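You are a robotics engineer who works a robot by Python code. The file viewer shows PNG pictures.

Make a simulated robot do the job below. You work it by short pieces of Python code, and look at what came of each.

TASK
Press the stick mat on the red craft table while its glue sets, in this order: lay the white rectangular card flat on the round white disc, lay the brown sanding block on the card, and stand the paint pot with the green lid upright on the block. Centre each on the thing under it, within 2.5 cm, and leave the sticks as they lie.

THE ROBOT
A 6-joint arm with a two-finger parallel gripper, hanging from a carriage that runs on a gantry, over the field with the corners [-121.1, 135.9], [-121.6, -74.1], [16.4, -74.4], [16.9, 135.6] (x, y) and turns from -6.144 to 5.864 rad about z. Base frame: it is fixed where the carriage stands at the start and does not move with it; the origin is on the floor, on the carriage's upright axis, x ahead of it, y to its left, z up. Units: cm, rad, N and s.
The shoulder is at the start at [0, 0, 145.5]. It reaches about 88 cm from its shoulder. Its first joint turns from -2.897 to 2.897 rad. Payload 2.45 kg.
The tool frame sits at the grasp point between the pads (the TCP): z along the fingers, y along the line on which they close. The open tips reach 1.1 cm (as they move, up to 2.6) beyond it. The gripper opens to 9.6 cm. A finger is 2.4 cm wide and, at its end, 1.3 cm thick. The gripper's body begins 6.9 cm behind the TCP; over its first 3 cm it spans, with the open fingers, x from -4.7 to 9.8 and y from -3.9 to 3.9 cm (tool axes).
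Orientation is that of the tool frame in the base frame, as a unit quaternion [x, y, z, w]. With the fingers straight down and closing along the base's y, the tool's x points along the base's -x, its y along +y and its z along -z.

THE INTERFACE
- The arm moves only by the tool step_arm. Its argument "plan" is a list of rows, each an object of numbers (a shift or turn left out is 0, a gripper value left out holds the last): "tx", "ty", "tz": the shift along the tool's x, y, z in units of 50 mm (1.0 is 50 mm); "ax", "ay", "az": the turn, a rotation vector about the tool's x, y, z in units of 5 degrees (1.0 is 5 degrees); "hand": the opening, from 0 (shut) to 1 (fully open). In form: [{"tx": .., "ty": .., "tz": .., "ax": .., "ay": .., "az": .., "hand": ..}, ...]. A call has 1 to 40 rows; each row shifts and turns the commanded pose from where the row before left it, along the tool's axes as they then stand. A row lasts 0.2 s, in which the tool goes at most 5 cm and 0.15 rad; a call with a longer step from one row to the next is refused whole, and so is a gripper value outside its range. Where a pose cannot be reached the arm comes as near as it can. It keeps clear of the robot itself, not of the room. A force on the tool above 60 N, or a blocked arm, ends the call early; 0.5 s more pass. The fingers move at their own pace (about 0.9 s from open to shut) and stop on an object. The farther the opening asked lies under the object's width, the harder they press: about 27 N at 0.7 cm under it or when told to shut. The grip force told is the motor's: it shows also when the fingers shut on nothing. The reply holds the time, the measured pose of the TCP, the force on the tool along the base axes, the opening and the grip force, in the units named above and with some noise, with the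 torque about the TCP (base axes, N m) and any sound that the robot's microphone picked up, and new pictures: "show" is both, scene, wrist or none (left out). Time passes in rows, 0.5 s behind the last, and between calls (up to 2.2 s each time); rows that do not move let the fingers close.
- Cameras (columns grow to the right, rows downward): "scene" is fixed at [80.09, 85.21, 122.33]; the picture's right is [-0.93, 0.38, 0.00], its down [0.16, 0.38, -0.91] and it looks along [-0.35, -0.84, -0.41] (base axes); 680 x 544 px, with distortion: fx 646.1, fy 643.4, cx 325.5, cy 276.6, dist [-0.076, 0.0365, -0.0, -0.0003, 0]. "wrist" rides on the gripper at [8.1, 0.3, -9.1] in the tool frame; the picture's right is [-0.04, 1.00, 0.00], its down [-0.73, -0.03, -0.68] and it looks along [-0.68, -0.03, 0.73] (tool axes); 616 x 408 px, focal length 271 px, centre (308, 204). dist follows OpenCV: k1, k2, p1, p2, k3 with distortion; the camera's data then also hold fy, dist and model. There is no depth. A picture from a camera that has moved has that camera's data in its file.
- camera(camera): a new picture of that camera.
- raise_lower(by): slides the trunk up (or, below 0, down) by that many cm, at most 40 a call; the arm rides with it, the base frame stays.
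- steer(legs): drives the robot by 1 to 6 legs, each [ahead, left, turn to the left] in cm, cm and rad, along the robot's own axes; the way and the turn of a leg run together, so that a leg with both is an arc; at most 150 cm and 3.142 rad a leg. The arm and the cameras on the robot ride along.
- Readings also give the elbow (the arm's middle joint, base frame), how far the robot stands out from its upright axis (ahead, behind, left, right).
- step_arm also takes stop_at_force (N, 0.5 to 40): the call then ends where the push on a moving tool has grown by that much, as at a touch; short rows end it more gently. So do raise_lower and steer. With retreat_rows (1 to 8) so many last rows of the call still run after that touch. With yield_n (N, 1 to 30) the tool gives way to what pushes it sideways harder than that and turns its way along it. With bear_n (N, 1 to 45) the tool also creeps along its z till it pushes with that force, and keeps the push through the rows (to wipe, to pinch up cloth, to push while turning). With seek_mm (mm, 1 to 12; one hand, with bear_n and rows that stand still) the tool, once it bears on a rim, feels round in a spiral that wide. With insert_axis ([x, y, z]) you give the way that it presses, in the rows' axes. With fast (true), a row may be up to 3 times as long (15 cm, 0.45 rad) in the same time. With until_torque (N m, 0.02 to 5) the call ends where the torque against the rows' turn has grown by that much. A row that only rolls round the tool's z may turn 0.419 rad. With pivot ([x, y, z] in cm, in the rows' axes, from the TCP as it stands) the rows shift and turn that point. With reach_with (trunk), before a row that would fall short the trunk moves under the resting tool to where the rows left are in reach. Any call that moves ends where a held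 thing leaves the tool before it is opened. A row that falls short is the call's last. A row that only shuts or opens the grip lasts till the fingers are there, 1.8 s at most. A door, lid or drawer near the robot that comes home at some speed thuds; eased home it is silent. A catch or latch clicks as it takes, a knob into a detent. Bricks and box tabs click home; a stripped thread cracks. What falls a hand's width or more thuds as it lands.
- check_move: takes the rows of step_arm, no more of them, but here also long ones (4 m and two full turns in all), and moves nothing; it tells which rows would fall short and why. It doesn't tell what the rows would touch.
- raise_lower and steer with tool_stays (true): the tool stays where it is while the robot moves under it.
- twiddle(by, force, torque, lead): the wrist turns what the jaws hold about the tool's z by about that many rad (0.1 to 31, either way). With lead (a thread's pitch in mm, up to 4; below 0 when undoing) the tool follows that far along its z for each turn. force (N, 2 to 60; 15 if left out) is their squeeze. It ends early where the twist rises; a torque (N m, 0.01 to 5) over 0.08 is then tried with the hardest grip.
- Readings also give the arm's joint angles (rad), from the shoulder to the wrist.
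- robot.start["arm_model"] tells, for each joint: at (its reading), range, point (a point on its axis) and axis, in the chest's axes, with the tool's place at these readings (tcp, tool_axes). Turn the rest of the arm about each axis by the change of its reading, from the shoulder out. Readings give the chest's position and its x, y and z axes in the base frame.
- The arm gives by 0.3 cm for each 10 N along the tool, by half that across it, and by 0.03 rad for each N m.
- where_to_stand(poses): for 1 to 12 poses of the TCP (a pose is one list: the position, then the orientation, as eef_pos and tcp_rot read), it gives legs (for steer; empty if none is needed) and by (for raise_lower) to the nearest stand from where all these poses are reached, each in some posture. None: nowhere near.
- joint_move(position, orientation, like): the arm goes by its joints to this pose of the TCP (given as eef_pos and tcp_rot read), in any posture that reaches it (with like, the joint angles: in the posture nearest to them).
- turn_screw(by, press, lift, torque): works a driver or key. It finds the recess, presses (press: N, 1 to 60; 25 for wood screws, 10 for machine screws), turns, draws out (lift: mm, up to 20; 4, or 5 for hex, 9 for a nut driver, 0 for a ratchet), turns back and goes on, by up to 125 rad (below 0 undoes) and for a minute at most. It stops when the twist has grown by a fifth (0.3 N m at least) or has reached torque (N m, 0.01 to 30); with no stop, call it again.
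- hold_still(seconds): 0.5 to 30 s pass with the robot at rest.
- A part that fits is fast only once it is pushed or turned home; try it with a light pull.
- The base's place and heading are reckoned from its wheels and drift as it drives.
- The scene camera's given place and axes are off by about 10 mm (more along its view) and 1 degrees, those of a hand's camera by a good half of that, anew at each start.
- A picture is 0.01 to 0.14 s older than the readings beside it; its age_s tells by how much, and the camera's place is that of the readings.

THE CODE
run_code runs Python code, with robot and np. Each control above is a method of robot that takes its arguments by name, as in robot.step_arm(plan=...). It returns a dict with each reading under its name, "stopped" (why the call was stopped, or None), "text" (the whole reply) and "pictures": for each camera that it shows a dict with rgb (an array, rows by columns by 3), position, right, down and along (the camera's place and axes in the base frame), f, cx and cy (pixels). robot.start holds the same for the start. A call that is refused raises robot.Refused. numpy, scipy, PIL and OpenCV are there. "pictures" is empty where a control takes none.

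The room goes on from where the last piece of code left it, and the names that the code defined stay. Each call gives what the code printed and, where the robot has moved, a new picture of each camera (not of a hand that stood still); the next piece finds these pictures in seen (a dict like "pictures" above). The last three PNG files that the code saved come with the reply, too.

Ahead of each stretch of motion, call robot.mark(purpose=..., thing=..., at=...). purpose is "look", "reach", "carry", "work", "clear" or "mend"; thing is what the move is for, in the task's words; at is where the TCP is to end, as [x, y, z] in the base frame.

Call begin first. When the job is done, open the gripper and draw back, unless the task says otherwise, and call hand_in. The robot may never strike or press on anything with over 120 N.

Request:
begin()

```text
The code runs in /workdir/runs/start0.
t: 0.0
eef_pos: [24.36, 29.53, 98.72]
tcp_rot: [0.0, 1.0, 0.001, 0.0]
ft_force: [-0.3, -0.1, -0.1]
ft_torque: [0.02, 0.0, 0.02]
grip_width: 9.6
gripper_force: 0.0
joint angles: [-0.881, 0.161, 0.0, 1.852, 0.0, -2.011, 0.881]
elbow: [6.14, 7.17, 111.27]
trunk travel left (down, up): [-40.9, 19.3]
robot x, y, heading: [-0.13, -0.04, 0.003]
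stands out: [32.8, 9.7, 36.5, 9.7]
chest position: [-0.0, -0.01, 145.66]
chest axes: [[1.0, 0.0, 0.0], [0.0, 1.0, 0.0], [0.0, 0.0, 1.0]]
at 0 s; pictures: scene, wrist
```

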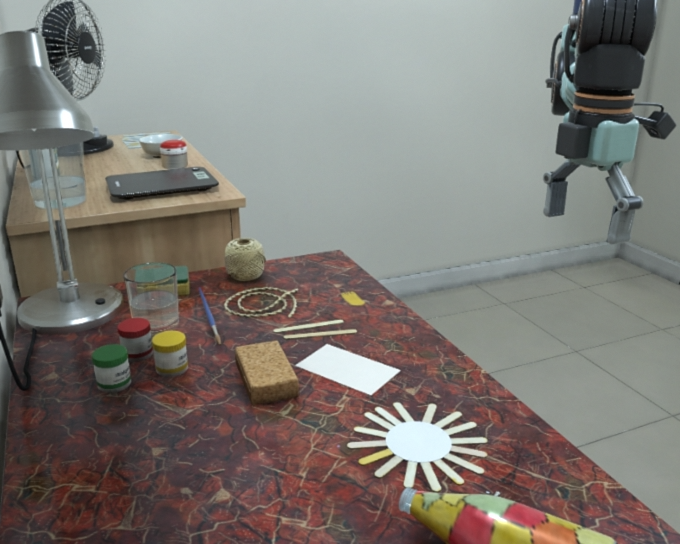

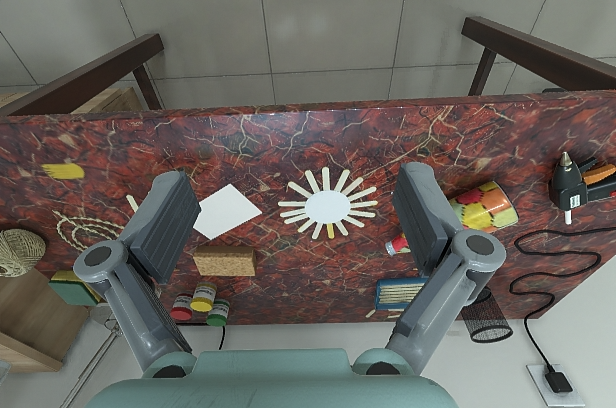

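```python
import cv2, json
from PIL import Image
s=robot.start
for k,v in s.items():
    if k!='pictures': print(k, v)
for c,p in s['pictures'].items():
    print(c,{k:(v if k!='rgb' else v.shape) for k,v in p.items()})
def crop(p,x0,y0,x1,y1,sc,name):
    im=p['rgb'][y0:y1,x0:x1]
    im=cv2.resize(im,None,fx=sc,fy=sc,interpolation=cv2.INTER_CUBIC)
    Image.fromarray(im).save(name)
S0=s['pictures']['scene'];W0=s['pictures']['wrist']
crop(S0,220,300,520,510,4,'a.png')
crop(W0,150,150,400,340,5,'b.png')
crop(S0,60,290,240,410,6,'c.png')
```

```text
stopped None
text t: 0.0
eef_pos: [24.36, 29.53, 98.72]
tcp_rot: [0.0, 1.0, 0.001, 0.0]
ft_force: [-0.3, -0.1, -0.1]
ft_torque: [0.02, 0.0, 0.02]
grip_width: 9.6
gripper_force: 0.0
joint angles: [-0.881, 0.161, 0.0, 1.852, 0.0, -2.011, 0.881]
elbow: [6.14, 7.17, 111.27]
trunk travel left (down, up): [-40.9, 19.3]
robot x, y, heading: [-0.13, -0.04, 0.003]
stands out: [32.8, 9.7, 36.5, 9.7]
chest position: [-0.0, -0.01, 145.66]
chest axes: [[1.0, 0.0, 0.0], [0.0, 1.0, 0.0], [0.0, 0.0, 1.0]]
t 0.0
eef_pos [24.36, 29.53, 98.72]
tcp_rot [0.0, 1.0, 0.001, 0.0]
ft_force [-0.3, -0.1, -0.1]
ft_torque [0.02, 0.0, 0.02]
grip_width 9.6
gripper_force 0.0
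joint angles [-0.881, 0.161, 0.0, 1.852, 0.0, -2.011, 0.881]
elbow [6.14, 7.17, 111.27]
trunk travel left (down, up) [-40.9, 19.3]
robot x, y, heading [-0.13, -0.04, 0.003]
stands out [32.8, 9.7, 36.5, 9.7]
chest position [-0.0, -0.01, 145.66]
chest axes [[1.0, 0.0, 0.0], [0.0, 1.0, 0.0], [0.0, 0.0, 1.0]]
arm_model {'at': [-0.88157, 0.16022, 0.0, 1.85092, 0.0, -2.0101, 0.88174], 'range': [[-2.86234, 2.86234], [-1.15192, 2.16421], [0.0, 0.0], [0.03491, 2.56563], [-2.86234, 2.86234], [-2.00713, 0.95993], [-3.00197, 3.00197]], 'point': [[0.0, 0.0, 10.09], [0.0, 0.0, 0.0], [1.08, 1.31, -10.48], [5.88, 7.14, -34.36], [12.47, 15.13, -33.51], [24.36, 29.56, -24.7], [24.36, 29.57, -31.7]], 'axis': [[0.0, 0.0, -1.0], [0.7718, -0.6359, 0.0], [0.0, 0.0, 0.0], [0.7718, -0.6359, 0.0], [0.5752, 0.6981, 0.4263], [0.7717, -0.6359, 0.0], [0.0008, 0.0009, -1.0]], 'slides': [False, False, False, False, False, False, False], 'tcp': [24.37, 29.58, -46.86], 'tool_axes': [[-1.0, 0.0001, -0.0008], [0.0001, 1.0, 0.0009], [0.0008, 0.0009, -1.0]]}
scene {'position': array([ 80.09,  85.21, 122.33]), 'right': array([-0.9253,  0.3793,  0.    ]), 'down': array([ 0.1562,  0.3811, -0.9113]), 'along': array([-0.3456, -0.8432, -0.4118]), 'f': 646.1, 'cx': 325.5, 'cy': 276.6, 'fy': 643.4, 'dist': array([-0.076 ,  0.0365, -0.    , -0.0003,  0.    ]), 'model': 'radial', 'age_s': 0.12, 'rgb': (544, 680, 3)}
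wrist {'position': array([ 16.34,  29.73, 107.88]), 'right': array([ 4.070e-02,  9.992e-01, -2.000e-04]), 'down': array([ 0.7326, -0.0297,  0.68  ]), 'along': array([ 0.6794, -0.0278, -0.7332]), 'f': 270.7, 'cx': 308.0, 'cy': 204.0, 'age_s': 0.107, 'rgb': (408, 616, 3)}
at 0 s; pictures: a.png, b.png, c.png
```

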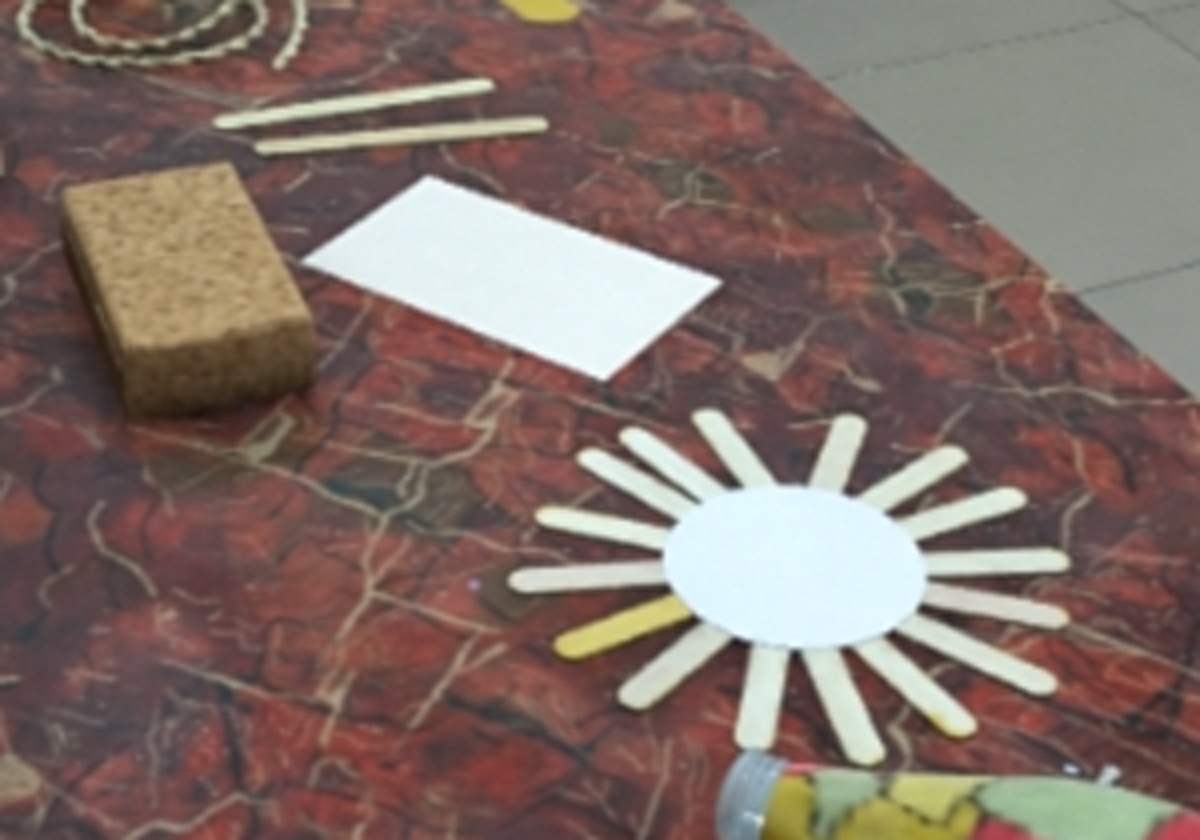

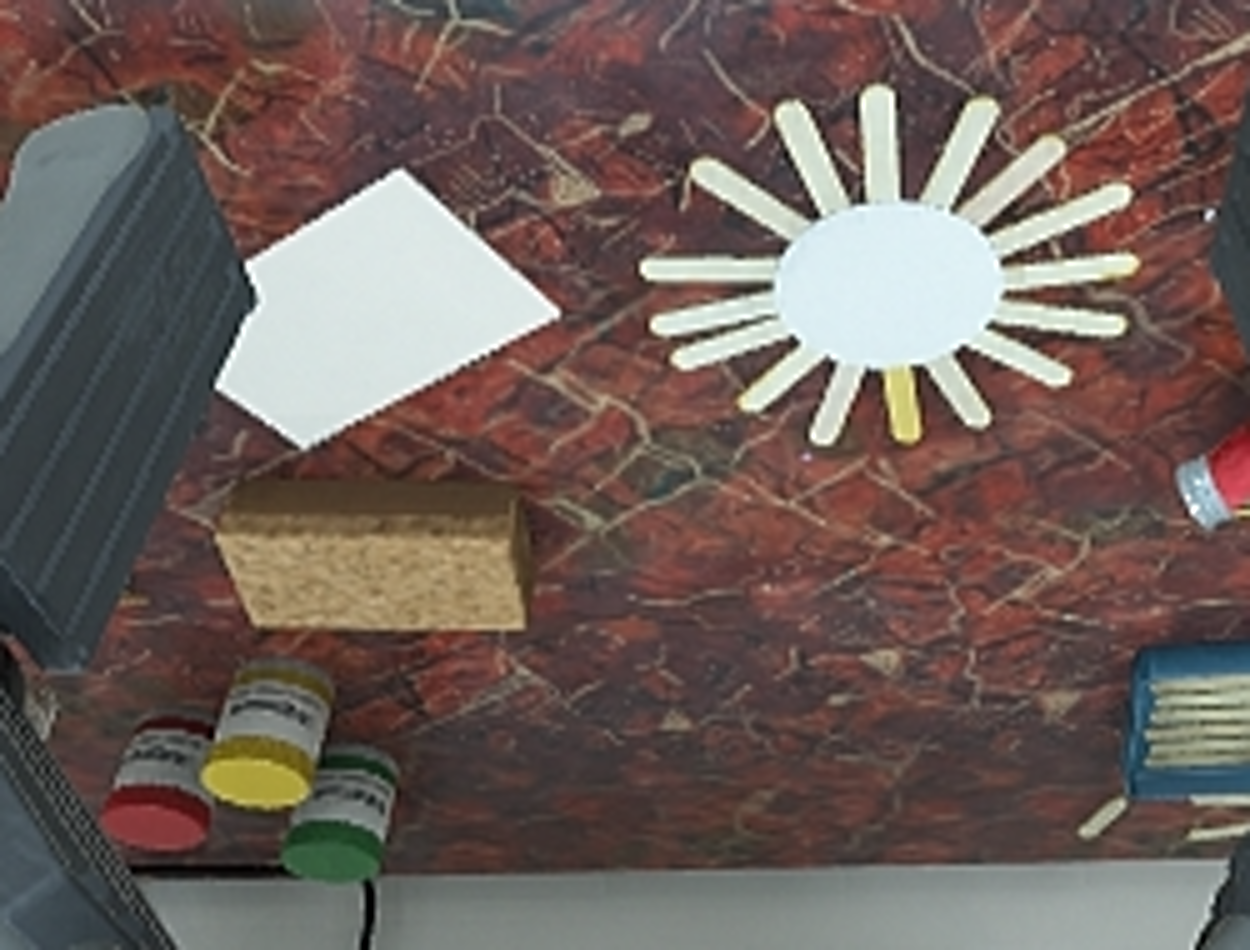

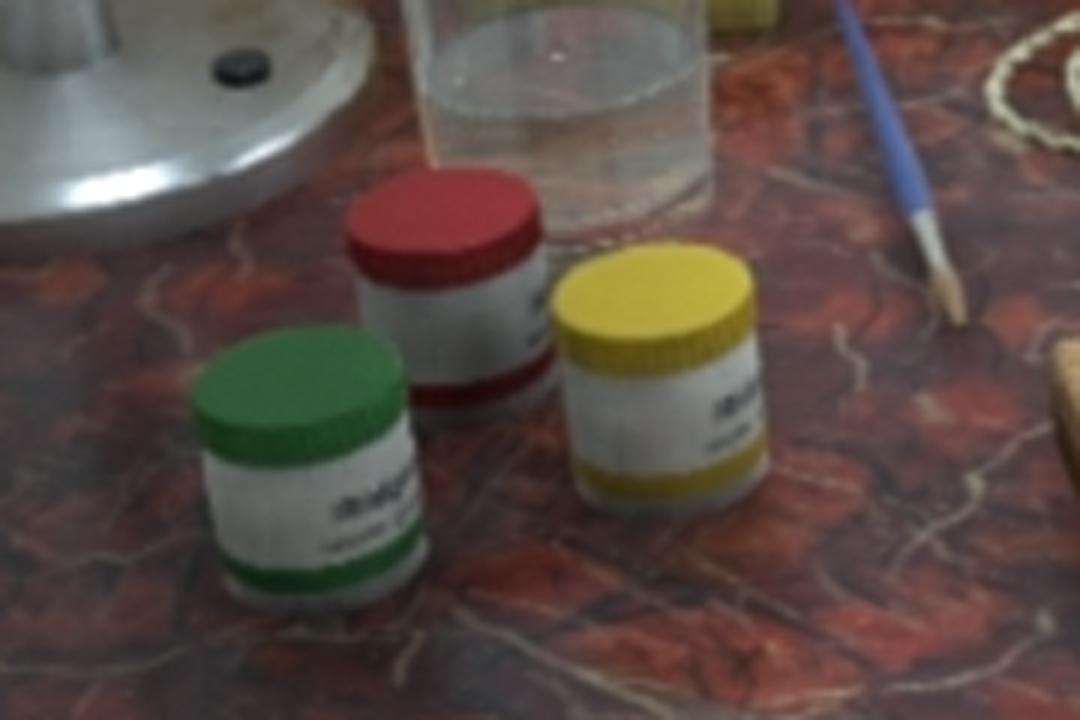

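```python
from scipy.spatial.transform import Rotation as Rot
np.set_printoptions(precision=2,suppress=True)
def ray(p,u,v):
    if 'dist' in p:
        K=np.array([[p['f'],0,p['cx']],[0,p.get('fy',p['f']),p['cy']],[0,0,1]])
        x,y=cv2.undistortPoints(np.array([[[u,v]]],float),K,np.array(p['dist']))[0,0]
    else:
        x,y=(u-p['cx'])/p['f'],(v-p['cy'])/p['f']
    d=x*p['right']+y*p['down']+p['along']
    return np.array(p['position']),d/np.linalg.norm(d)
def onz(p,u,v,z):
    o,d=ray(p,u,v); return o+d*(z-o[2])/d[2]
def tri(*obs):
    A=np.zeros((3,3));b=np.zeros(3);rs=[]
    for p,u,v in obs:
        o,d=ray(p,u,v);M=np.eye(3)-np.outer(d,d);A+=M;b+=M@o;rs.append((o,M))
    x=np.linalg.solve(A,b)
    return x,[round(float(np.linalg.norm(M@(x-o))),2) for o,M in rs]
def proj(p,X):
    d=np.array(X,float)-p['position'];x,y=d@p['right']/(d@p['along']),d@p['down']/(d@p['along'])
    if 'dist' in p:
        k1,k2,p1,p2,k3=p['dist'];r=x*x+y*y;g=1+k1*r+k2*r*r
        x,y=x*g+2*p1*x*y+p2*(r+2*x*x),y*g+p1*(r+2*y*y)+2*p2*x*y
    return np.array([p['cx']+p['f']*x,p['cy']+p.get('fy',p['f'])*y])
a=lambda u,v:(S0,220+(u+.5)/4-.5,300+(v+.5)/4-.5)
b=lambda u,v:(W0,150+(u+.5)/5-.5,150+(v+.5)/5-.5)
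c=lambda u,v:(S0,60+(u+.5)/6-.5,290+(v+.5)/6-.5)
P={'cardA':(a(724,282),b(402,167)),'cardB':(a(604,381),b(562,314)),'cardC':(a(301,262),b(303,450)),
'disc':(a(795,567),b(889,285)),'yellow tip':(a(560,650),b(906,440)),'tipR':(a(1068,560),b(877,87)),'tipL':(a(511,581),b(820,444)),
'blk1':(a(233,163),b(216,533)),'blk2':(a(313,322),b(516,512)),'blk3':(a(124,350),b(524,629)),'blk4':(a(62,190),b(254,627)),
'green':(c(300,375),b(333,855)),'yellow':(c(654,290),b(257,781)),'red':(c(445,210),b(155,826))}
for k,o in P.items(): print(k,*tri(*o))
```

```text
cardA [41.71 17.27 73.88] [1.2, 1.2]
cardB [48.28 21.26 73.96] [1.16, 1.16]
cardC [54.84 10.42 74.06] [1.26, 1.26]
disc [47.51 32.47 74.04] [1.0, 1.0]
yellow tip [55.42 33.17 74.17] [1.04, 1.04]
tipR [39.34 33.   72.9 ] [2.13, 2.13]
tipL [55.44 29.9  74.21] [1.04, 1.04]
blk1 [56.2   7.46 76.82] [1.21, 1.21]
blk2 [56.89 18.11 76.17] [0.72, 0.72]
blk3 [63.24 17.62 76.8 ] [1.1, 1.1]
blk4 [62.35  6.96 76.84] [1.23, 1.23]
green [78.99  5.89 78.88] [0.95, 0.95]
yellow [71.02  4.9  79.01] [1.12, 1.12]
red [74.98 -1.   79.  ] [1.16, 1.16]
at 0 s; pictures: none, as the robot has not moved
```

```python
from scipy.optimize import least_squares
AM=s['arm_model']
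q0=np.array(AM['at']);AP=np.array(AM['point']);AX=np.array(AM['axis']);RG=np.array(AM['range'])
def fk(q):
    R=np.eye(3);t=np.zeros(3);pts=[]
    for i in range(7):
        pts.append(R@AP[i]+t)
        if np.linalg.norm(AX[i])<.5: continue
        Ri=Rot.from_rotvec(AX[i]/np.linalg.norm(AX[i])*(q[i]-q0[i])).as_matrix()
        t=R@(AP[i]-Ri@AP[i])+t;R=R@Ri
    return R@np.array(AM['tcp'])+t,R@np.array(AM['tool_axes']).T,np.array(pts)
def ori(head,tilt=0):
    h=np.radians(head);t=np.radians(tilt)
    f=np.array([np.cos(h),np.sin(h),0]);u=np.array([0,0,1.])
    z=f*np.sin(t)-u*np.cos(t);x=f*np.cos(t)+u*np.sin(t)
    return np.column_stack([x,np.cross(z,x),z])
idx=[0,1,3,4,5,6]
def ik(pos,R,chest,seed):
    def f(v):
        q=np.zeros(7);q[idx]=v;p,Rr,_=fk(q)
        return np.r_[p+chest-pos,30*Rot.from_matrix(Rr@R.T).as_rotvec()]
    r=least_squares(f,np.array(seed)[idx]);q=np.zeros(7);q[idx]=r.x
    return q,np.linalg.norm(r.fun),fk(q)[2]+chest
poses={'card hov':([48.3,13.8,85],ori(301)),'card':([48.3,13.8,75.7],ori(301)),'disc hov':([47.5,32.5,83],ori(285)),'disc':([47.5,32.5,76],ori(285)),
'blk':([59.7,12.6,76.5],ori(266)),'blk hov':([59.7,12.6,84],ori(266)),'pot':([79,5.9,77.5],ori(325,35)),'pot hov':([77,7,85],ori(325,35)),'put':([47.5,32.5,81],ori(325,35)),'put hov':([44,35,88],ori(325,35))}
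for ch in ([15,0,130],[15,0,126],[12,0,126],[15,-5,128],[15,8,130]):
    print(ch)
    for k,(p,R) in poses.items():
        q,e,pts=ik(np.array(p),R,np.array(ch),[-.3,.5,0,1.2,0,-1.6,-1.8])
        print('  ',k,q,round(e,2),'margin',round(np.min(np.minimum(q-RG[:,0],RG[:,1]-q)[idx]),2),'elbow',pts[3],'wrist',pts[5])
print('lamp base',onz(S0,70,305,76),'glass',onz(S0,155,320,74),'edge',onz(S0,340,250,74),onz(S0,679,535,74))
o,d=ray(S0,35,135)
for L in (70,80,90,100,110): print(L,o+d*L)
crop(S0,0,0,260,400,3,'a.png')
crop(S0,520,0,680,260,5,'b.png')
crop(W0,0,140,616,408,2.5,'c.png')
```

```text
[15, 0, 130]
   card hov [-0.39  0.12  0.    1.97  0.   -2.09 -1.72] 0.0 margin -0.08 elbow [22.22  3.   95.29] wrist [ 48.3   13.79 107.16]
   card [-0.39  0.05  0.    1.73  0.   -1.79 -1.72] 0.0 margin 0.22 elbow [20.15  2.14 94.86] wrist [48.3  13.79 97.86]
   disc hov [-0.79  0.37  0.    1.55  0.   -1.92 -1.05] 0.0 margin 0.09 elbow [26.4  11.4  98.28] wrist [ 47.5   32.5  105.16]
   disc [-0.79  0.34  0.    1.36  0.   -1.7  -1.05] 0.0 margin 0.31 elbow [25.85 10.85 97.89] wrist [47.5  32.5  98.16]
   blk [-0.27  0.36  0.    1.35  0.   -1.71 -1.23] 0.0 margin 0.3 elbow [30.23  4.3  98.13] wrist [59.7  12.6  98.66]
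   blk hov [-0.27  0.39  0.    1.55  0.   -1.94 -1.23] 0.0 margin 0.07 elbow [31.14  4.55 98.61] wrist [ 59.7   12.6  106.16]
   pot [-0.24  0.73  0.    0.6  -0.55 -0.98 -2.06] 0.0 margin 0.57 elbow [ 40.67   6.32 106.18] wrist [68.59 13.18 95.65]
   pot hov [-0.27  0.6   0.    1.11 -0.48 -1.31 -2.23] 0.0 margin 0.69 elbow [ 37.08   6.12 102.77] wrist [ 66.59  14.28 103.15]
   put [-1.06  0.33  0.    1.41 -0.62 -1.77 -1.58] 0.0 margin 0.24 elbow [22.24 13.05 97.7 ] wrist [37.09 39.79 99.16]
   put hov [-1.16  0.38  0.    1.56 -0.66 -1.98 -1.64] 0.0 margin 0.02 elbow [21.66 15.15 98.5 ] wrist [ 33.59  42.29 106.16]
[15, 0, 126]
   card hov [-0.39  0.17  0.    2.05  0.   -2.22 -1.72] 0.0 margin -0.21 elbow [23.86  3.67 91.73] wrist [ 48.3   13.79 107.16]
   card [-0.39  0.07  0.    1.84  0.   -1.92 -1.72] 0.0 margin 0.09 elbow [20.74  2.38 90.96] wrist [48.3  13.79 97.86]
   disc hov [-0.79  0.4   0.    1.63  0.   -2.03 -1.05] 0.0 margin -0.03 elbow [27.12 12.12 94.82] wrist [ 47.5   32.5  105.16]
   disc [-0.79  0.35  0.    1.47  0.   -1.83 -1.05] 0.0 margin 0.18 elbow [26.04 11.05 94.03] wrist [47.5  32.5  98.16]
   blk [-0.27  0.37  0.    1.47  0.   -1.83 -1.23] 0.0 margin 0.17 elbow [30.53  4.38 94.29] wrist [59.7  12.6  98.66]
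   blk hov [-0.27  0.42  0.    1.63  0.   -2.06 -1.23] 0.0 margin -0.05 elbow [32.17  4.84 95.21] wrist [ 59.7   12.6  106.16]
   pot [-0.24  0.68  0.    0.85 -0.49 -1.14 -2.17] 0.0 margin 0.82 elbow [ 39.25   5.97 100.66] wrist [68.59 13.18 95.65]
   pot hov [-0.27  0.61  0.    1.22 -0.46 -1.42 -2.29] 0.0 margin 0.58 elbow [37.35  6.19 99.01] wrist [ 66.59  14.28 103.15]
   put [-1.06  0.34  0.    1.52 -0.64 -1.87 -1.66] 0.0 margin 0.14 elbow [22.44 13.42 93.89] wrist [37.09 39.79 99.16]
   put hov [-1.16  0.42  0.    1.64 -0.7  -2.08 -1.72] 0.0 margin -0.07 elbow [22.1  16.15 95.1 ] wrist [ 33.59  42.29 106.16]
[12, 0, 126]
   card hov [-0.36  0.24  0.    1.95  0.   -2.19 -1.75] 0.0 margin -0.18 elbow [23.18  4.25 92.49] wrist [ 48.3   13.79 107.16]
   card [-0.36  0.15  0.    1.75  0.   -1.9  -1.75] 0.0 margin 0.11 elbow [20.29  3.15 91.54] wrist [48.3  13.79 97.86]
   disc hov [-0.74  0.46  0.    1.54  0.   -2.   -1.09] 0.0 margin 0.01 elbow [25.98 12.8  95.88] wrist [ 47.5   32.5  105.16]
   disc [-0.74  0.42  0.    1.37  0.   -1.79 -1.09] 0.0 margin 0.22 elbow [25.03 11.93 95.11] wrist [47.5  32.5  98.16]
   blk [-0.26  0.46  0.    1.33  0.   -1.78 -1.24] 0.0 margin 0.22 elbow [30.22  4.82 95.82] wrist [59.7  12.6  98.66]
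   blk hov [-0.26  0.5   0.    1.5   0.   -2.   -1.24] 0.0 margin 0.0 elbow [31.54  5.16 96.71] wrist [ 59.7   12.6  106.16]
   pot [-0.23  0.86  0.    0.5  -0.53 -0.99 -2.09] 0.0 margin 0.47 elbow [ 40.37   6.61 105.57] wrist [68.59 13.18 95.65]
   pot hov [-0.26  0.71  0.    1.03 -0.47 -1.34 -2.26] 0.0 margin 0.66 elbow [ 37.01   6.55 101.55] wrist [ 66.59  14.28 103.15]
   put [-1.01  0.39  0.    1.45 -0.63 -1.82 -1.69] 0.0 margin 0.19 elbow [20.93 14.18 94.61] wrist [37.09 39.79 99.16]
   put hov [-1.1   0.45  0.    1.59 -0.68 -2.03 -1.75] 0.0 margin -0.02 elbow [20.5  16.65 95.72] wrist [ 33.59  42.28 106.16]
[15, -5, 128]
   card hov [-0.51  0.2   0.    1.93  0.   -2.13 -1.6 ] 0.0 margin -0.13 elbow [24.21  0.2  94.03] wrist [ 48.3   13.79 107.16]
   card [-0.51  0.12  0.    1.72  0.   -1.84 -1.6 ] 0.0 margin 0.17 elbow [21.93 -1.09 93.32] wrist [48.3  13.79 97.86]
   disc hov [-0.86  0.49  0.    1.43  0.   -1.91 -0.98] 0.0 margin 0.09 elbow [27.94  9.93 98.41] wrist [ 47.5   32.5  105.16]
   disc [-0.86  0.46  0.    1.24  0.   -1.7  -0.98] 0.0 margin 0.31 elbow [27.45  9.36 97.92] wrist [47.5  32.5  98.16]
   blk [-0.38  0.41  0.    1.33  0.   -1.74 -1.13] 0.0 margin 0.26 elbow [31.25  1.4  97.  ] wrist [59.7  12.6  98.66]
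   blk hov [-0.38  0.45  0.    1.52  0.   -1.97 -1.13] 0.0 margin 0.04 elbow [32.32  1.82 97.68] wrist [ 59.7   12.6  106.16]
   pot [-0.33  0.79  0.    0.57 -0.56 -1.04 -1.99] 0.0 margin 0.54 elbow [ 41.15   3.88 105.56] wrist [68.59 13.18 95.65]
   pot hov [-0.36  0.66  0.    1.07 -0.5  -1.37 -2.16] 0.0 margin 0.63 elbow [ 37.92   3.57 102.17] wrist [ 66.59  14.28 103.15]
   put [-1.11  0.47  0.    1.25 -0.62 -1.78 -1.53] 0.0 margin 0.22 elbow [23.55 12.34 98.13] wrist [37.09 39.79 99.16]
   put hov [-1.2   0.53  0.    1.39 -0.66 -1.99 -1.59] 0.0 margin 0.02 elbow [22.67 14.52 99.26] wrist [ 33.59  42.29 106.16]
[15, 8, 130]
   card hov [-0.17  0.06  0.    2.04  0.   -2.1  -1.94] 0.0 margin -0.1 elbow [20.66  8.99 94.88] wrist [ 48.3   13.79 107.16]
   card [-0.17 -0.01  0.    1.81  0.   -1.8  -1.94] 0.0 margin 0.21 elbow [18.31  8.58 94.58] wrist [48.3  13.79 97.86]
   disc hov [-0.65  0.22  0.    1.76  0.   -1.98 -1.19] 0.0 margin 0.02 elbow [24.1  14.86 96.29] wrist [ 47.5   32.5  105.16]
   disc [-0.65  0.19  0.    1.58  0.   -1.76 -1.19] 0.0 margin 0.24 elbow [23.11 14.12 95.9 ] wrist [47.5  32.5  98.16]
   blk [-0.1   0.31  0.    1.42  0.   -1.73 -1.4 ] 0.0 margin 0.28 elbow [29.26  9.47 97.43] wrist [59.7  12.6  98.66]
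   blk hov [-0.1   0.35  0.    1.62  0.   -1.96 -1.4 ] 0.0 margin 0.05 elbow [30.36  9.58 97.94] wrist [ 59.7   12.6  106.16]
   pot [-0.1   0.65  0.    0.76 -0.47 -0.98 -2.25] 0.0 margin 0.72 elbow [ 39.29  10.35 104.11] wrist [68.59 13.18 95.65]
   pot hov [-0.12  0.54  0.    1.2  -0.41 -1.29 -2.39] 0.0 margin 0.62 elbow [ 36.23  10.59 101.56] wrist [ 66.59  14.28 103.15]
   put [-0.96  0.13  0.    1.68 -0.63 -1.77 -1.71] 0.0 margin 0.24 elbow [19.75 14.83 95.4 ] wrist [37.09 39.79 99.16]
   put hov [-1.07  0.19  0.    1.85 -0.68 -2.01 -1.76] 0.0 margin -0.0 elbow [19.84 16.93 95.9 ] wrist [ 33.59  42.28 106.16]
lamp base [ 83.3  -14.91  76.  ] glass [70.95 -8.47 74.  ] edge [ 31.93 -24.65  74.  ] [30.92 56.29 74.  ]
70 [ 82.75  16.47 109.37]
80 [ 83.13   6.65 107.52]
90 [ 83.5   -3.17 105.67]
100 [ 83.88 -12.99 103.81]
110 [ 84.26 -22.81 101.96]
at 0 s; pictures: a.png, b.png, c.png
```

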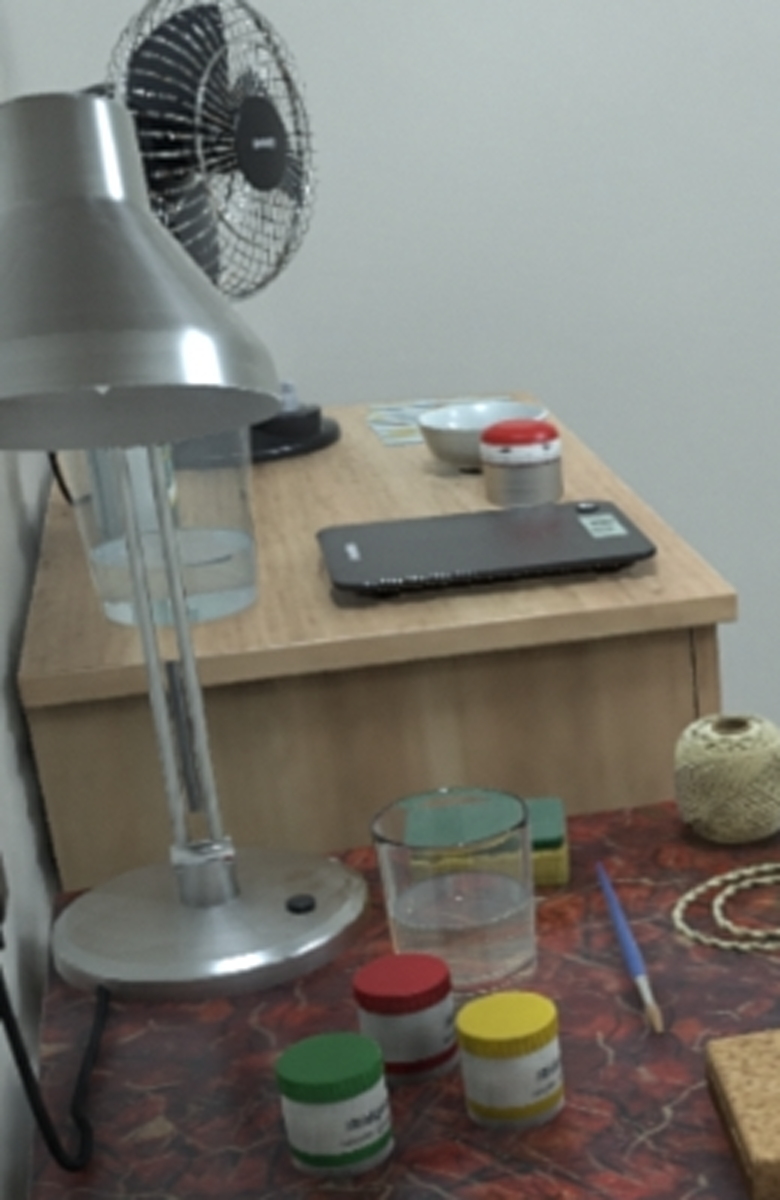

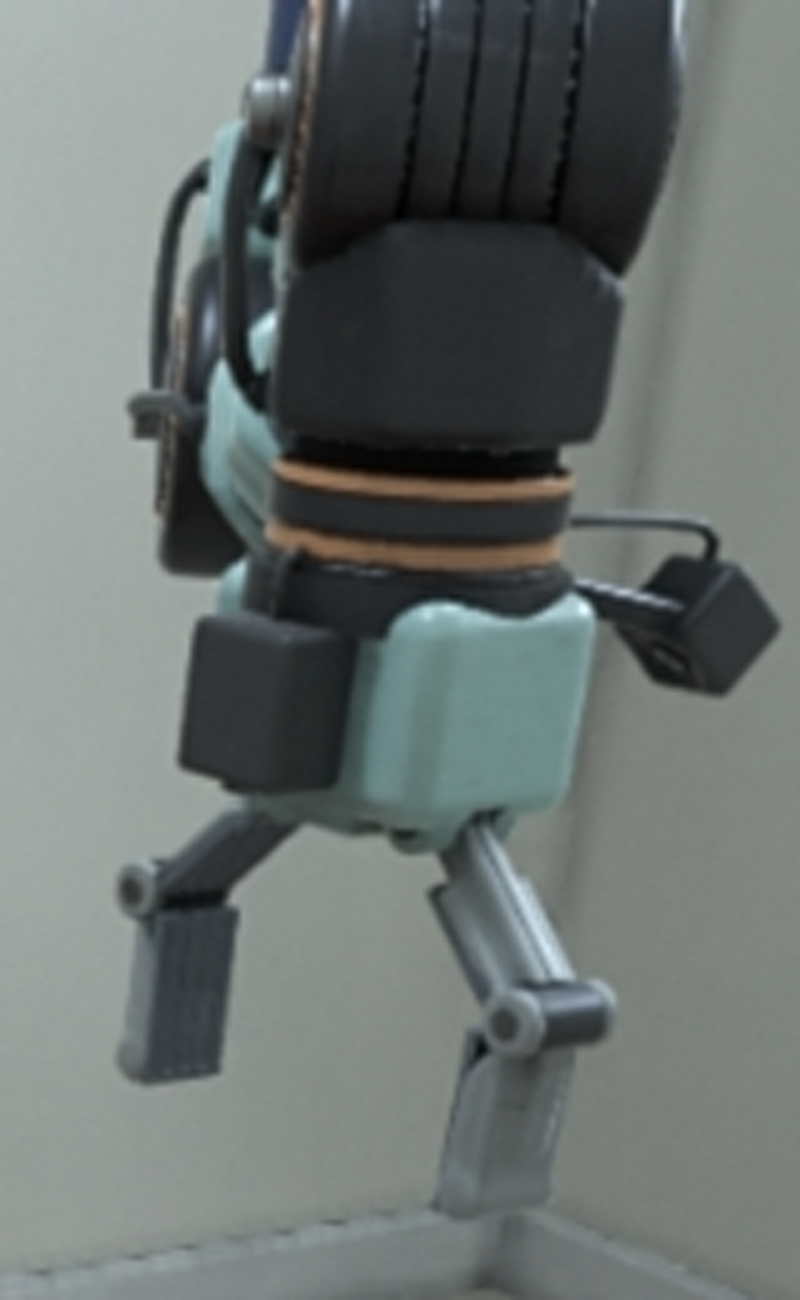

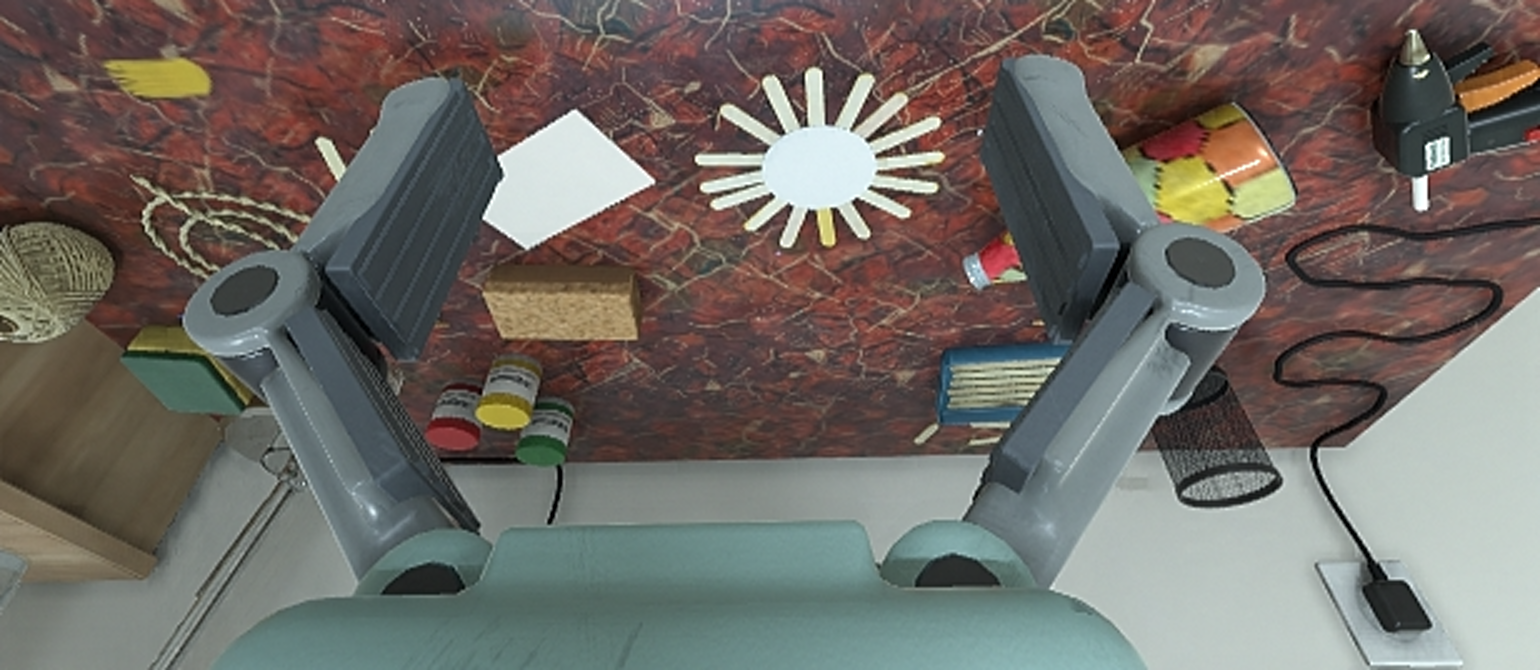

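```python
def grab(cam,n=4):
    ps=[robot.camera(camera=cam)['pictures'][cam] for _ in range(n)]
    p=dict(ps[-1]);p['rgb']=np.mean([q['rgb'].astype(float) for q in ps],0).round().astype(np.uint8)
    for k in ('position','right','down','along'): p[k]=np.mean([q[k] for q in ps],0)
    return p
S0a=grab('scene');W0a=grab('wrist')
robot.mark(purpose='reach',thing='white rectangular card',at=[39.4,29.5,83.7])
r=robot.steer(legs=[[15,0,0]]);print(r['text']);r1=r
W1=grab('wrist',2);S1=grab('scene',2)
r=robot.raise_lower(by=-15);print(r['text']);r2=r
W2=grab('wrist');S2=grab('scene')
print(robot.camera(camera='wrist')['text'])
```

```text
t: 1.6
eef_pos: [39.9, 29.57, 98.56]
tcp_rot: [0.0, 1.0, 0.0, 0.0]
ft_force: [1.0, -0.2, 0.0]
ft_torque: [0.0, -0.06, -0.01]
grip_width: 9.6
gripper_force: 0.1
joint angles: [-0.881, 0.161, 0.0, 1.85, 0.0, -2.011, 0.881]
elbow: [21.57, 7.1, 110.99]
trunk travel left (down, up): [-40.9, 19.3]
robot x, y, heading: [15.53, 0.05, -0.001]
stands out: [32.8, 9.7, 36.5, 9.7]
chest position: [15.55, -0.08, 145.49]
chest axes: [[1.0, 0.0, 0.0], [0.0, 1.0, 0.0], [0.0, 0.0, 1.0]]
t: 3.9
eef_pos: [39.89, 29.58, 83.79]
tcp_rot: [0.0, 1.0, 0.001, 0.001]
ft_force: [0.1, -0.4, -0.5]
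ft_torque: [-0.01, 0.01, -0.03]
grip_width: 9.6
gripper_force: 0.0
joint angles: [-0.881, 0.162, 0.0, 1.852, 0.0, -2.012, 0.881]
elbow: [21.38, 7.15, 96.14]
trunk travel left (down, up): [-25.9, 34.3]
robot x, y, heading: [15.57, 0.05, -0.001]
stands out: [32.8, 9.7, 36.5, 9.7]
chest position: [15.46, 0.0, 130.54]
chest axes: [[1.0, 0.0, 0.0], [0.0, 1.0, 0.0], [0.0, 0.0, 1.0]]
taken
at 4 s; pictures: scene, wrist
```

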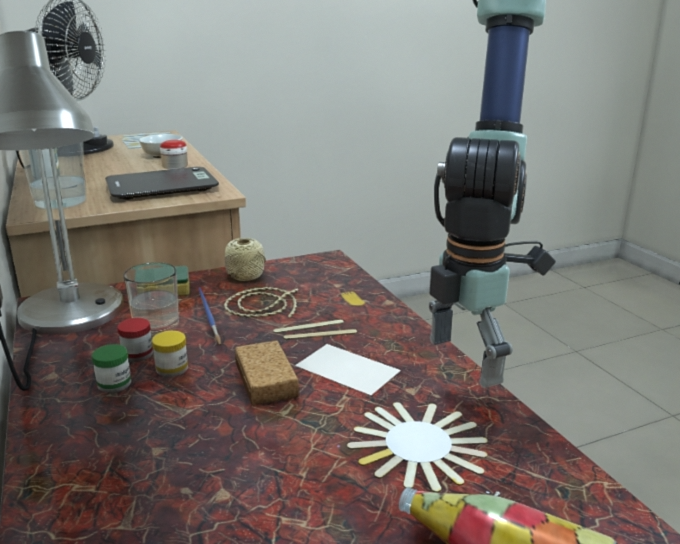

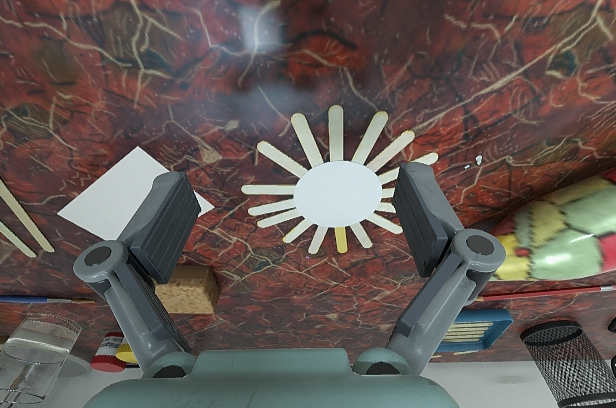

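```python
crop(W1,100,60,420,330,4,'a.png')
crop(W2,40,90,460,330,3,'b.png')
crop(S2,400,270,540,400,7,'c.png')
for W in (W0a,W1,W2): print(W['position'],W['right'],W['along'])
```

```text
[ 16.34  29.73 107.88] [ 0.04  1.   -0.  ] [ 0.68 -0.03 -0.73]
[ 31.76  29.78 107.79] [0.04 1.   0.  ] [ 0.68 -0.02 -0.73]
[31.71 29.75 92.75] [0.04 1.   0.  ] [ 0.68 -0.03 -0.73]
at 4 s; pictures: a.png, b.png, c.png
```

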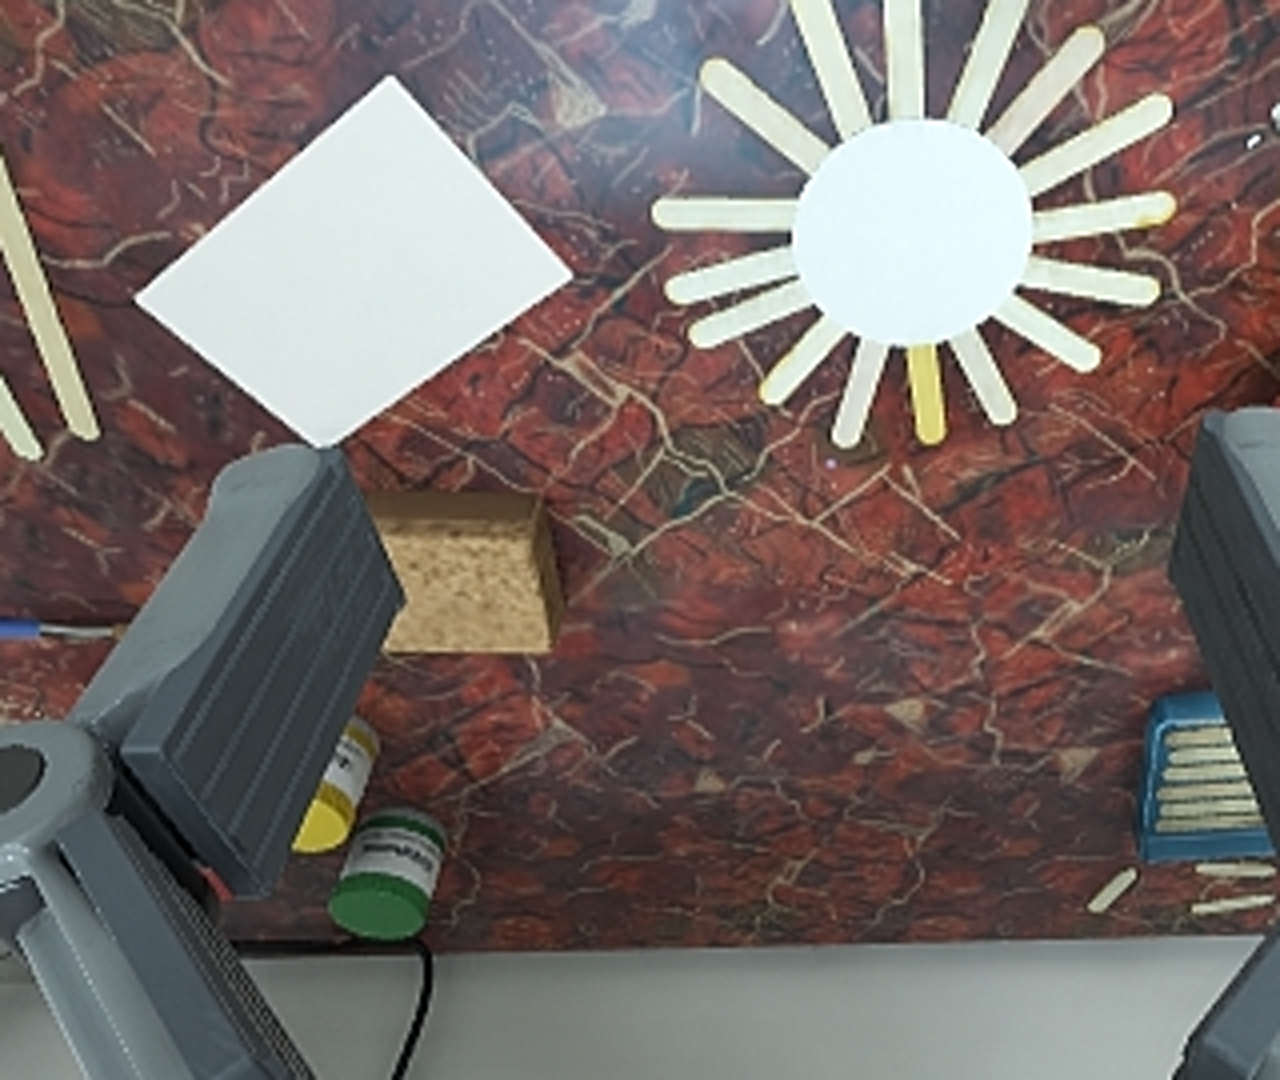

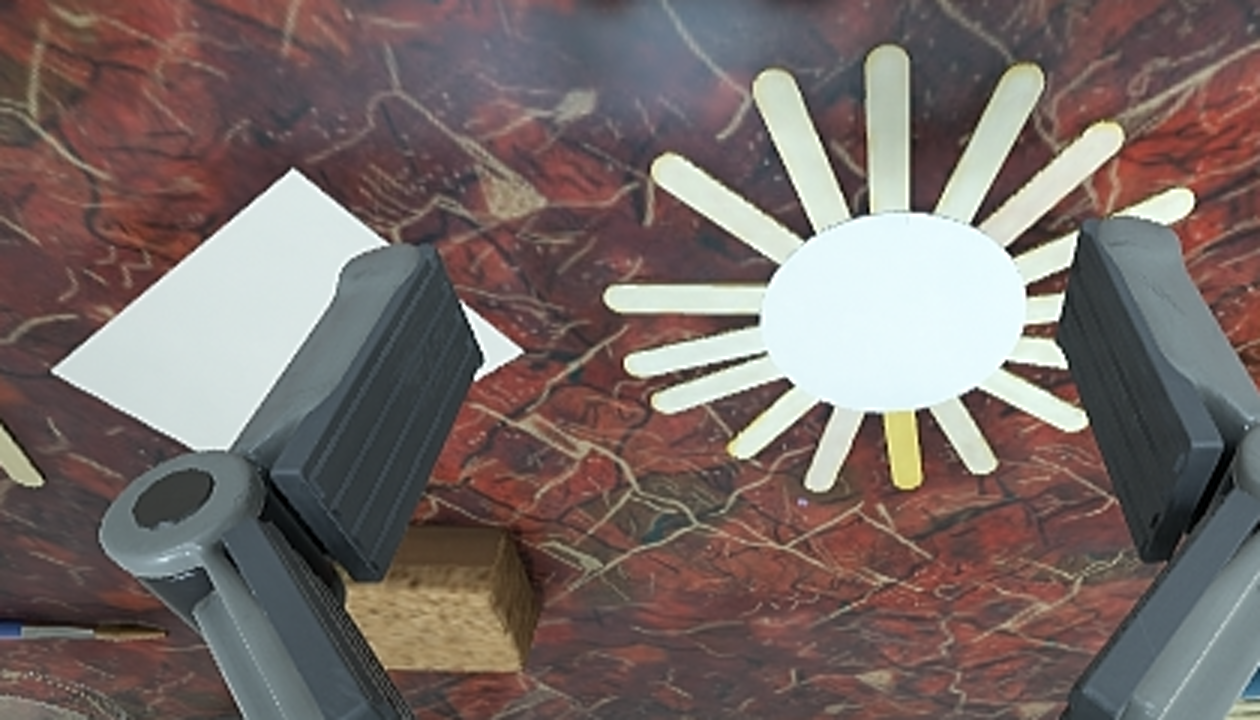

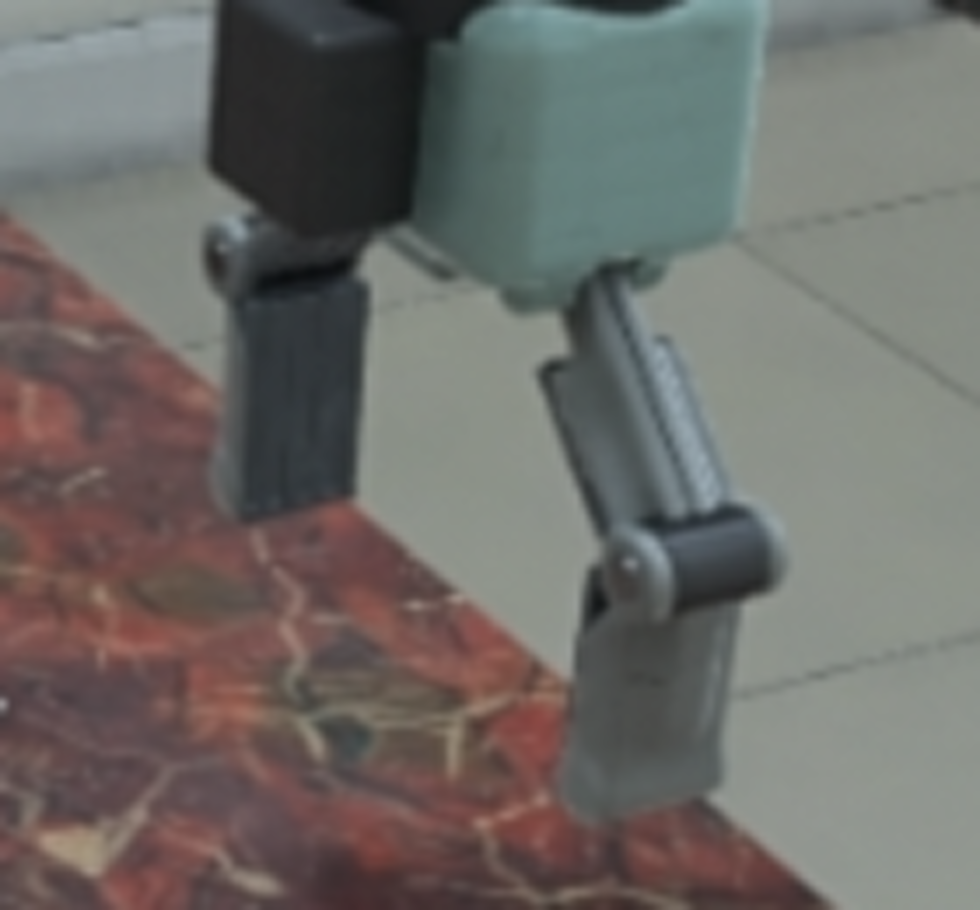

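```python
def Rcam(p): 
    M=np.column_stack([p['right'],p['down'],p['along']]);U,_,V=np.linalg.svd(M);return U@V
Rt0=Rot.from_quat(s['tcp_rot']).as_matrix()
RCT=Rt0.T@Rcam(W0); PCT=Rt0.T@(W0['position']-np.array(s['eef_pos']));print(PCT,RCT)
def corr(p,e,drift=None):
    R=Rcam(p);q=dict(p);pos=p['position']+R@e[:3];R=R@Rot.from_rotvec(e[3:6]).as_matrix()
    if drift is not None:
        D=Rot.from_rotvec(drift[3:6]).as_matrix();pos=pos+drift[:3];R=D@R
    q['position']=pos;q['right'],q['down'],q['along']=R.T;return q
def projN(p,X):
    d=np.atleast_2d(X)-p['position'];z=d@p['along'];x,y=d@p['right']/z,d@p['down']/z
    if 'dist' in p:
        k1,k2,p1,p2,k3=p['dist'];r=x*x+y*y;g=1+k1*r+k2*r*r
        x,y=x*g+2*p1*x*y+p2*(r+2*x*x),y*g+p1*(r+2*y*y)+2*p2*x*y
    uv=np.c_[p['cx']+p['f']*x,p['cy']+p.get('fy',p['f'])*y];uv[z<=0]=-1e4;return uv
def rect(p,z,x0=28,x1=90,y0=-15,y1=60,res=.1):
    xs=np.arange(x0,x1,res);ys=np.arange(y0,y1,res);Y,X=np.meshgrid(ys,xs)
    uv=projN(p,np.c_[X.ravel(),Y.ravel(),np.full(X.size,z)]).astype(np.float32)
    return cv2.remap(p['rgb'],uv[:,0].reshape(X.shape),uv[:,1].reshape(X.shape),cv2.INTER_CUBIC)
def feat(im):
    g=im[...,1].astype(np.float32)*.6+im[...,0]*.4;g=g.astype(np.float32)
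    return cv2.GaussianBlur(g,(0,0),1.3)-cv2.GaussianBlur(g,(0,0),8)
def match(pa,pb,z,srch=35,h=22,thr=.7):
    A=rect(pa,z);B=rect(pb,z);fa,fb=feat(A),feat(B);out=[]
    for i in range(h+srch,A.shape[0]-h-srch,25):
        for j in range(h+srch,A.shape[1]-h-srch,25):
            if A[i-h:i+h+1,j-h:j+h+1].sum(2).min()==0: continue
            if (A[i-h:i+h+1,j-h:j+h+1,1]>150).mean()>.03: continue
            m=cv2.matchTemplate(fb[i-h-srch:i+h+srch+1,j-h-srch:j+h+srch+1],fa[i-h:i+h+1,j-h:j+h+1],cv2.TM_CCOEFF_NORMED)
            _,mx,_,(u,v)=cv2.minMaxLoc(m)
            if mx<thr or min(u,v)==0 or max(u,v)==2*srch: continue
            du=.5*(m[v,u-1]-m[v,u+1])/(m[v,u-1]-2*mx+m[v,u+1]);dv=.5*(m[v-1,u]-m[v+1,u])/(m[v-1,u]-2*mx+m[v+1,u])
            Xa=[28+i*.1,-15+j*.1,z];Xb=[28+(i+v+dv-srch)*.1,-15+(j+u+du-srch)*.1,z]
            out.append(np.r_[projN(pa,Xa)[0],projN(pb,Xb)[0]])
    return np.array(out)
def onzN(p,uv,z):
    x=(uv[:,0]-p['cx'])/p['f'];y=(uv[:,1]-p['cy'])/p['f']
    d=np.outer(x,p['right'])+np.outer(y,p['down'])+p['along'];return p['position']+d*((z-p['position'][2])/d[:,2])[:,None]
views={'W0':W0a,'W2':W2,'S':S0a}
MT={k:match(W1,v,74) for k,v in views.items()}
print({k:len(v) for k,v in MT.items()})
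fing_uv=np.array([[183.7,172],[201,210.3],[401,163.7],[392.3,201.3]]);fing_X=np.array([[1.1,-4.8,1.1],[-1.1,-4.8,1.1],[1.1,4.8,1.1],[-1.1,4.8,1.1]])
WT=dict(position=PCT,right=RCT[:,0],down=RCT[:,1],along=RCT[:,2],f=W0['f'],cx=308.,cy=204.)
print(projN(WT,fing_X))
sobs=[(np.array([39.86,29.56-4.8,83.7-1.1]),[400+299/7-.43,270+510/7-.43]),(np.array([24.36,29.55-4.8,98.75-1.1]),[520+181/5-.4,1079/5-.4])]
def cams(x):
    out={'S':corr(S0a,x[6:12]),'W1':corr(W1,x[:6],x[13:19])}
    for n,k in enumerate([k for k in views if k!='S']): out[k]=corr(views[k],x[:6],x[19+6*n:25+6*n])
    return out
ZP=None
def res(x):
    C=cams(x);r=[]
    for k,m in MT.items(): r.append((projN(C[k],onzN(C['W1'],m[:,:2],x[12]))-m[:,2:]).ravel()/.5)
    r.append((projN(corr(WT,x[:6]),fing_X)-fing_uv).ravel()/2)
    for X,uv in sobs: r.append((projN(C['S'],X)[0]-uv)/1.5)
    r+= [x[:3]/.5,x[3:6]/.01,x[6:9]/1.2,x[9:12]/.02,x[13:16]/.07,x[16:19]/.002]
    for n,k in enumerate([k for k in views if k!='S']):
        r.append(x[19+6*n:25+6*n]/(np.array([.4,.4,.08,.002,.002,.006]) if k=='W0' else np.array([.07]*3+[.002]*3)))
    if ZP: r.append([(x[12]-ZP)/.1])
    return np.concatenate(r)
def ba():
    x=np.zeros(19+6*(len(views)-1));x[12]=74
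    o=least_squares(res,x,loss='soft_l1',f_scale=1.5,x_scale='jac');o=least_squares(res,o.x,loss='cauchy',f_scale=2.5,x_scale='jac');x=o.x
    print('wrist',x[:3],np.degrees(x[3:6]),'scene',x[6:9],np.degrees(x[9:12]),'z',x[12],'med',np.median(np.abs(o.fun)));print(x[13:].reshape(-1,6)*[1,1,1,57,57,57]);return x
X=ba();C=cams(X);ZT=X[12]
print(projN(corr(WT,X[:6]),fing_X))
for u,v in [(391,74),(574,275),(320,455),(134,298)]: print(onz(C['W1'],100+(u+.5)/4-.5,60+(v+.5)/4-.5,ZT))
for u,v in [(294,167),(525,351),(51,371)]: print(onz(C['W2'],40+(u+.5)/3-.5,90+(v+.5)/3-.5,ZT))
for k,o in P.items(): print(k,*tri((C['S'],)+o[0][1:],(C['W0'],)+o[1][1:]))
Image.fromarray(np.vstack([np.hstack([rect(C['S'],ZT),rect(C['W0'],ZT)]),np.hstack([rect(C['W1'],ZT),rect(C['W2'],ZT)])])).save('a.png')
```

```text
[ 8.02  0.22 -9.16] [[-0.04 -0.73 -0.68]
 [ 1.   -0.03 -0.03]
 [ 0.   -0.68  0.73]]
{'W0': 167, 'W2': 149, 'S': 141}
[[204.93 165.37]
 [217.79 201.  ]
 [417.31 158.38]
 [407.07 195.52]]
wrist [ 0.85 -0.35  0.1 ] [-0.17 -0.15  0.26] scene [-0.06 -0.08 -0.19] [ 0.91 -0.31  0.17] z 74.64624577169845 med 0.14966878939901562
[[-0.05 -0.    0.02 -0.09 -0.04 -0.04]
 [-0.18  0.03 -0.05  0.04  0.02  0.1 ]
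 [ 0.03 -0.    0.06  0.03  0.01  0.02]]
[[186.1  172.52]
 [201.34 207.51]
 [399.8  164.58]
 [391.61 201.25]]
[41.67 17.42 74.65]
[48.16 21.4  74.65]
[54.99 10.38 74.65]
[48.33  6.55 74.65]
[41.64 17.43 74.65]
[48.18 21.42 74.65]
[48.35  6.52 74.65]
cardA [41.63 17.47 74.65] [0.01, 0.01]
cardB [48.18 21.41 74.68] [0.03, 0.03]
cardC [54.84 10.53 74.71] [0.06, 0.06]
disc [47.28 32.52 74.76] [0.02, 0.02]
yellow tip [55.23 33.22 74.8 ] [0.03, 0.03]
tipR [39.1  33.02 73.71] [1.1, 1.1]
tipL [55.28 29.98 74.86] [0.0, 0.0]
blk1 [56.25  7.55 77.44] [0.0, 0.0]
blk2 [56.85 18.26 76.81] [0.4, 0.4]
blk3 [63.23 17.76 77.41] [0.0, 0.0]
blk4 [62.43  7.04 77.45] [0.05, 0.05]
green [79.11  5.98 79.49] [0.16, 0.16]
yellow [71.15  4.97 79.61] [0.03, 0.03]
red [75.16 -1.   79.61] [0.01, 0.01]
at 4 s; pictures: a.png
```

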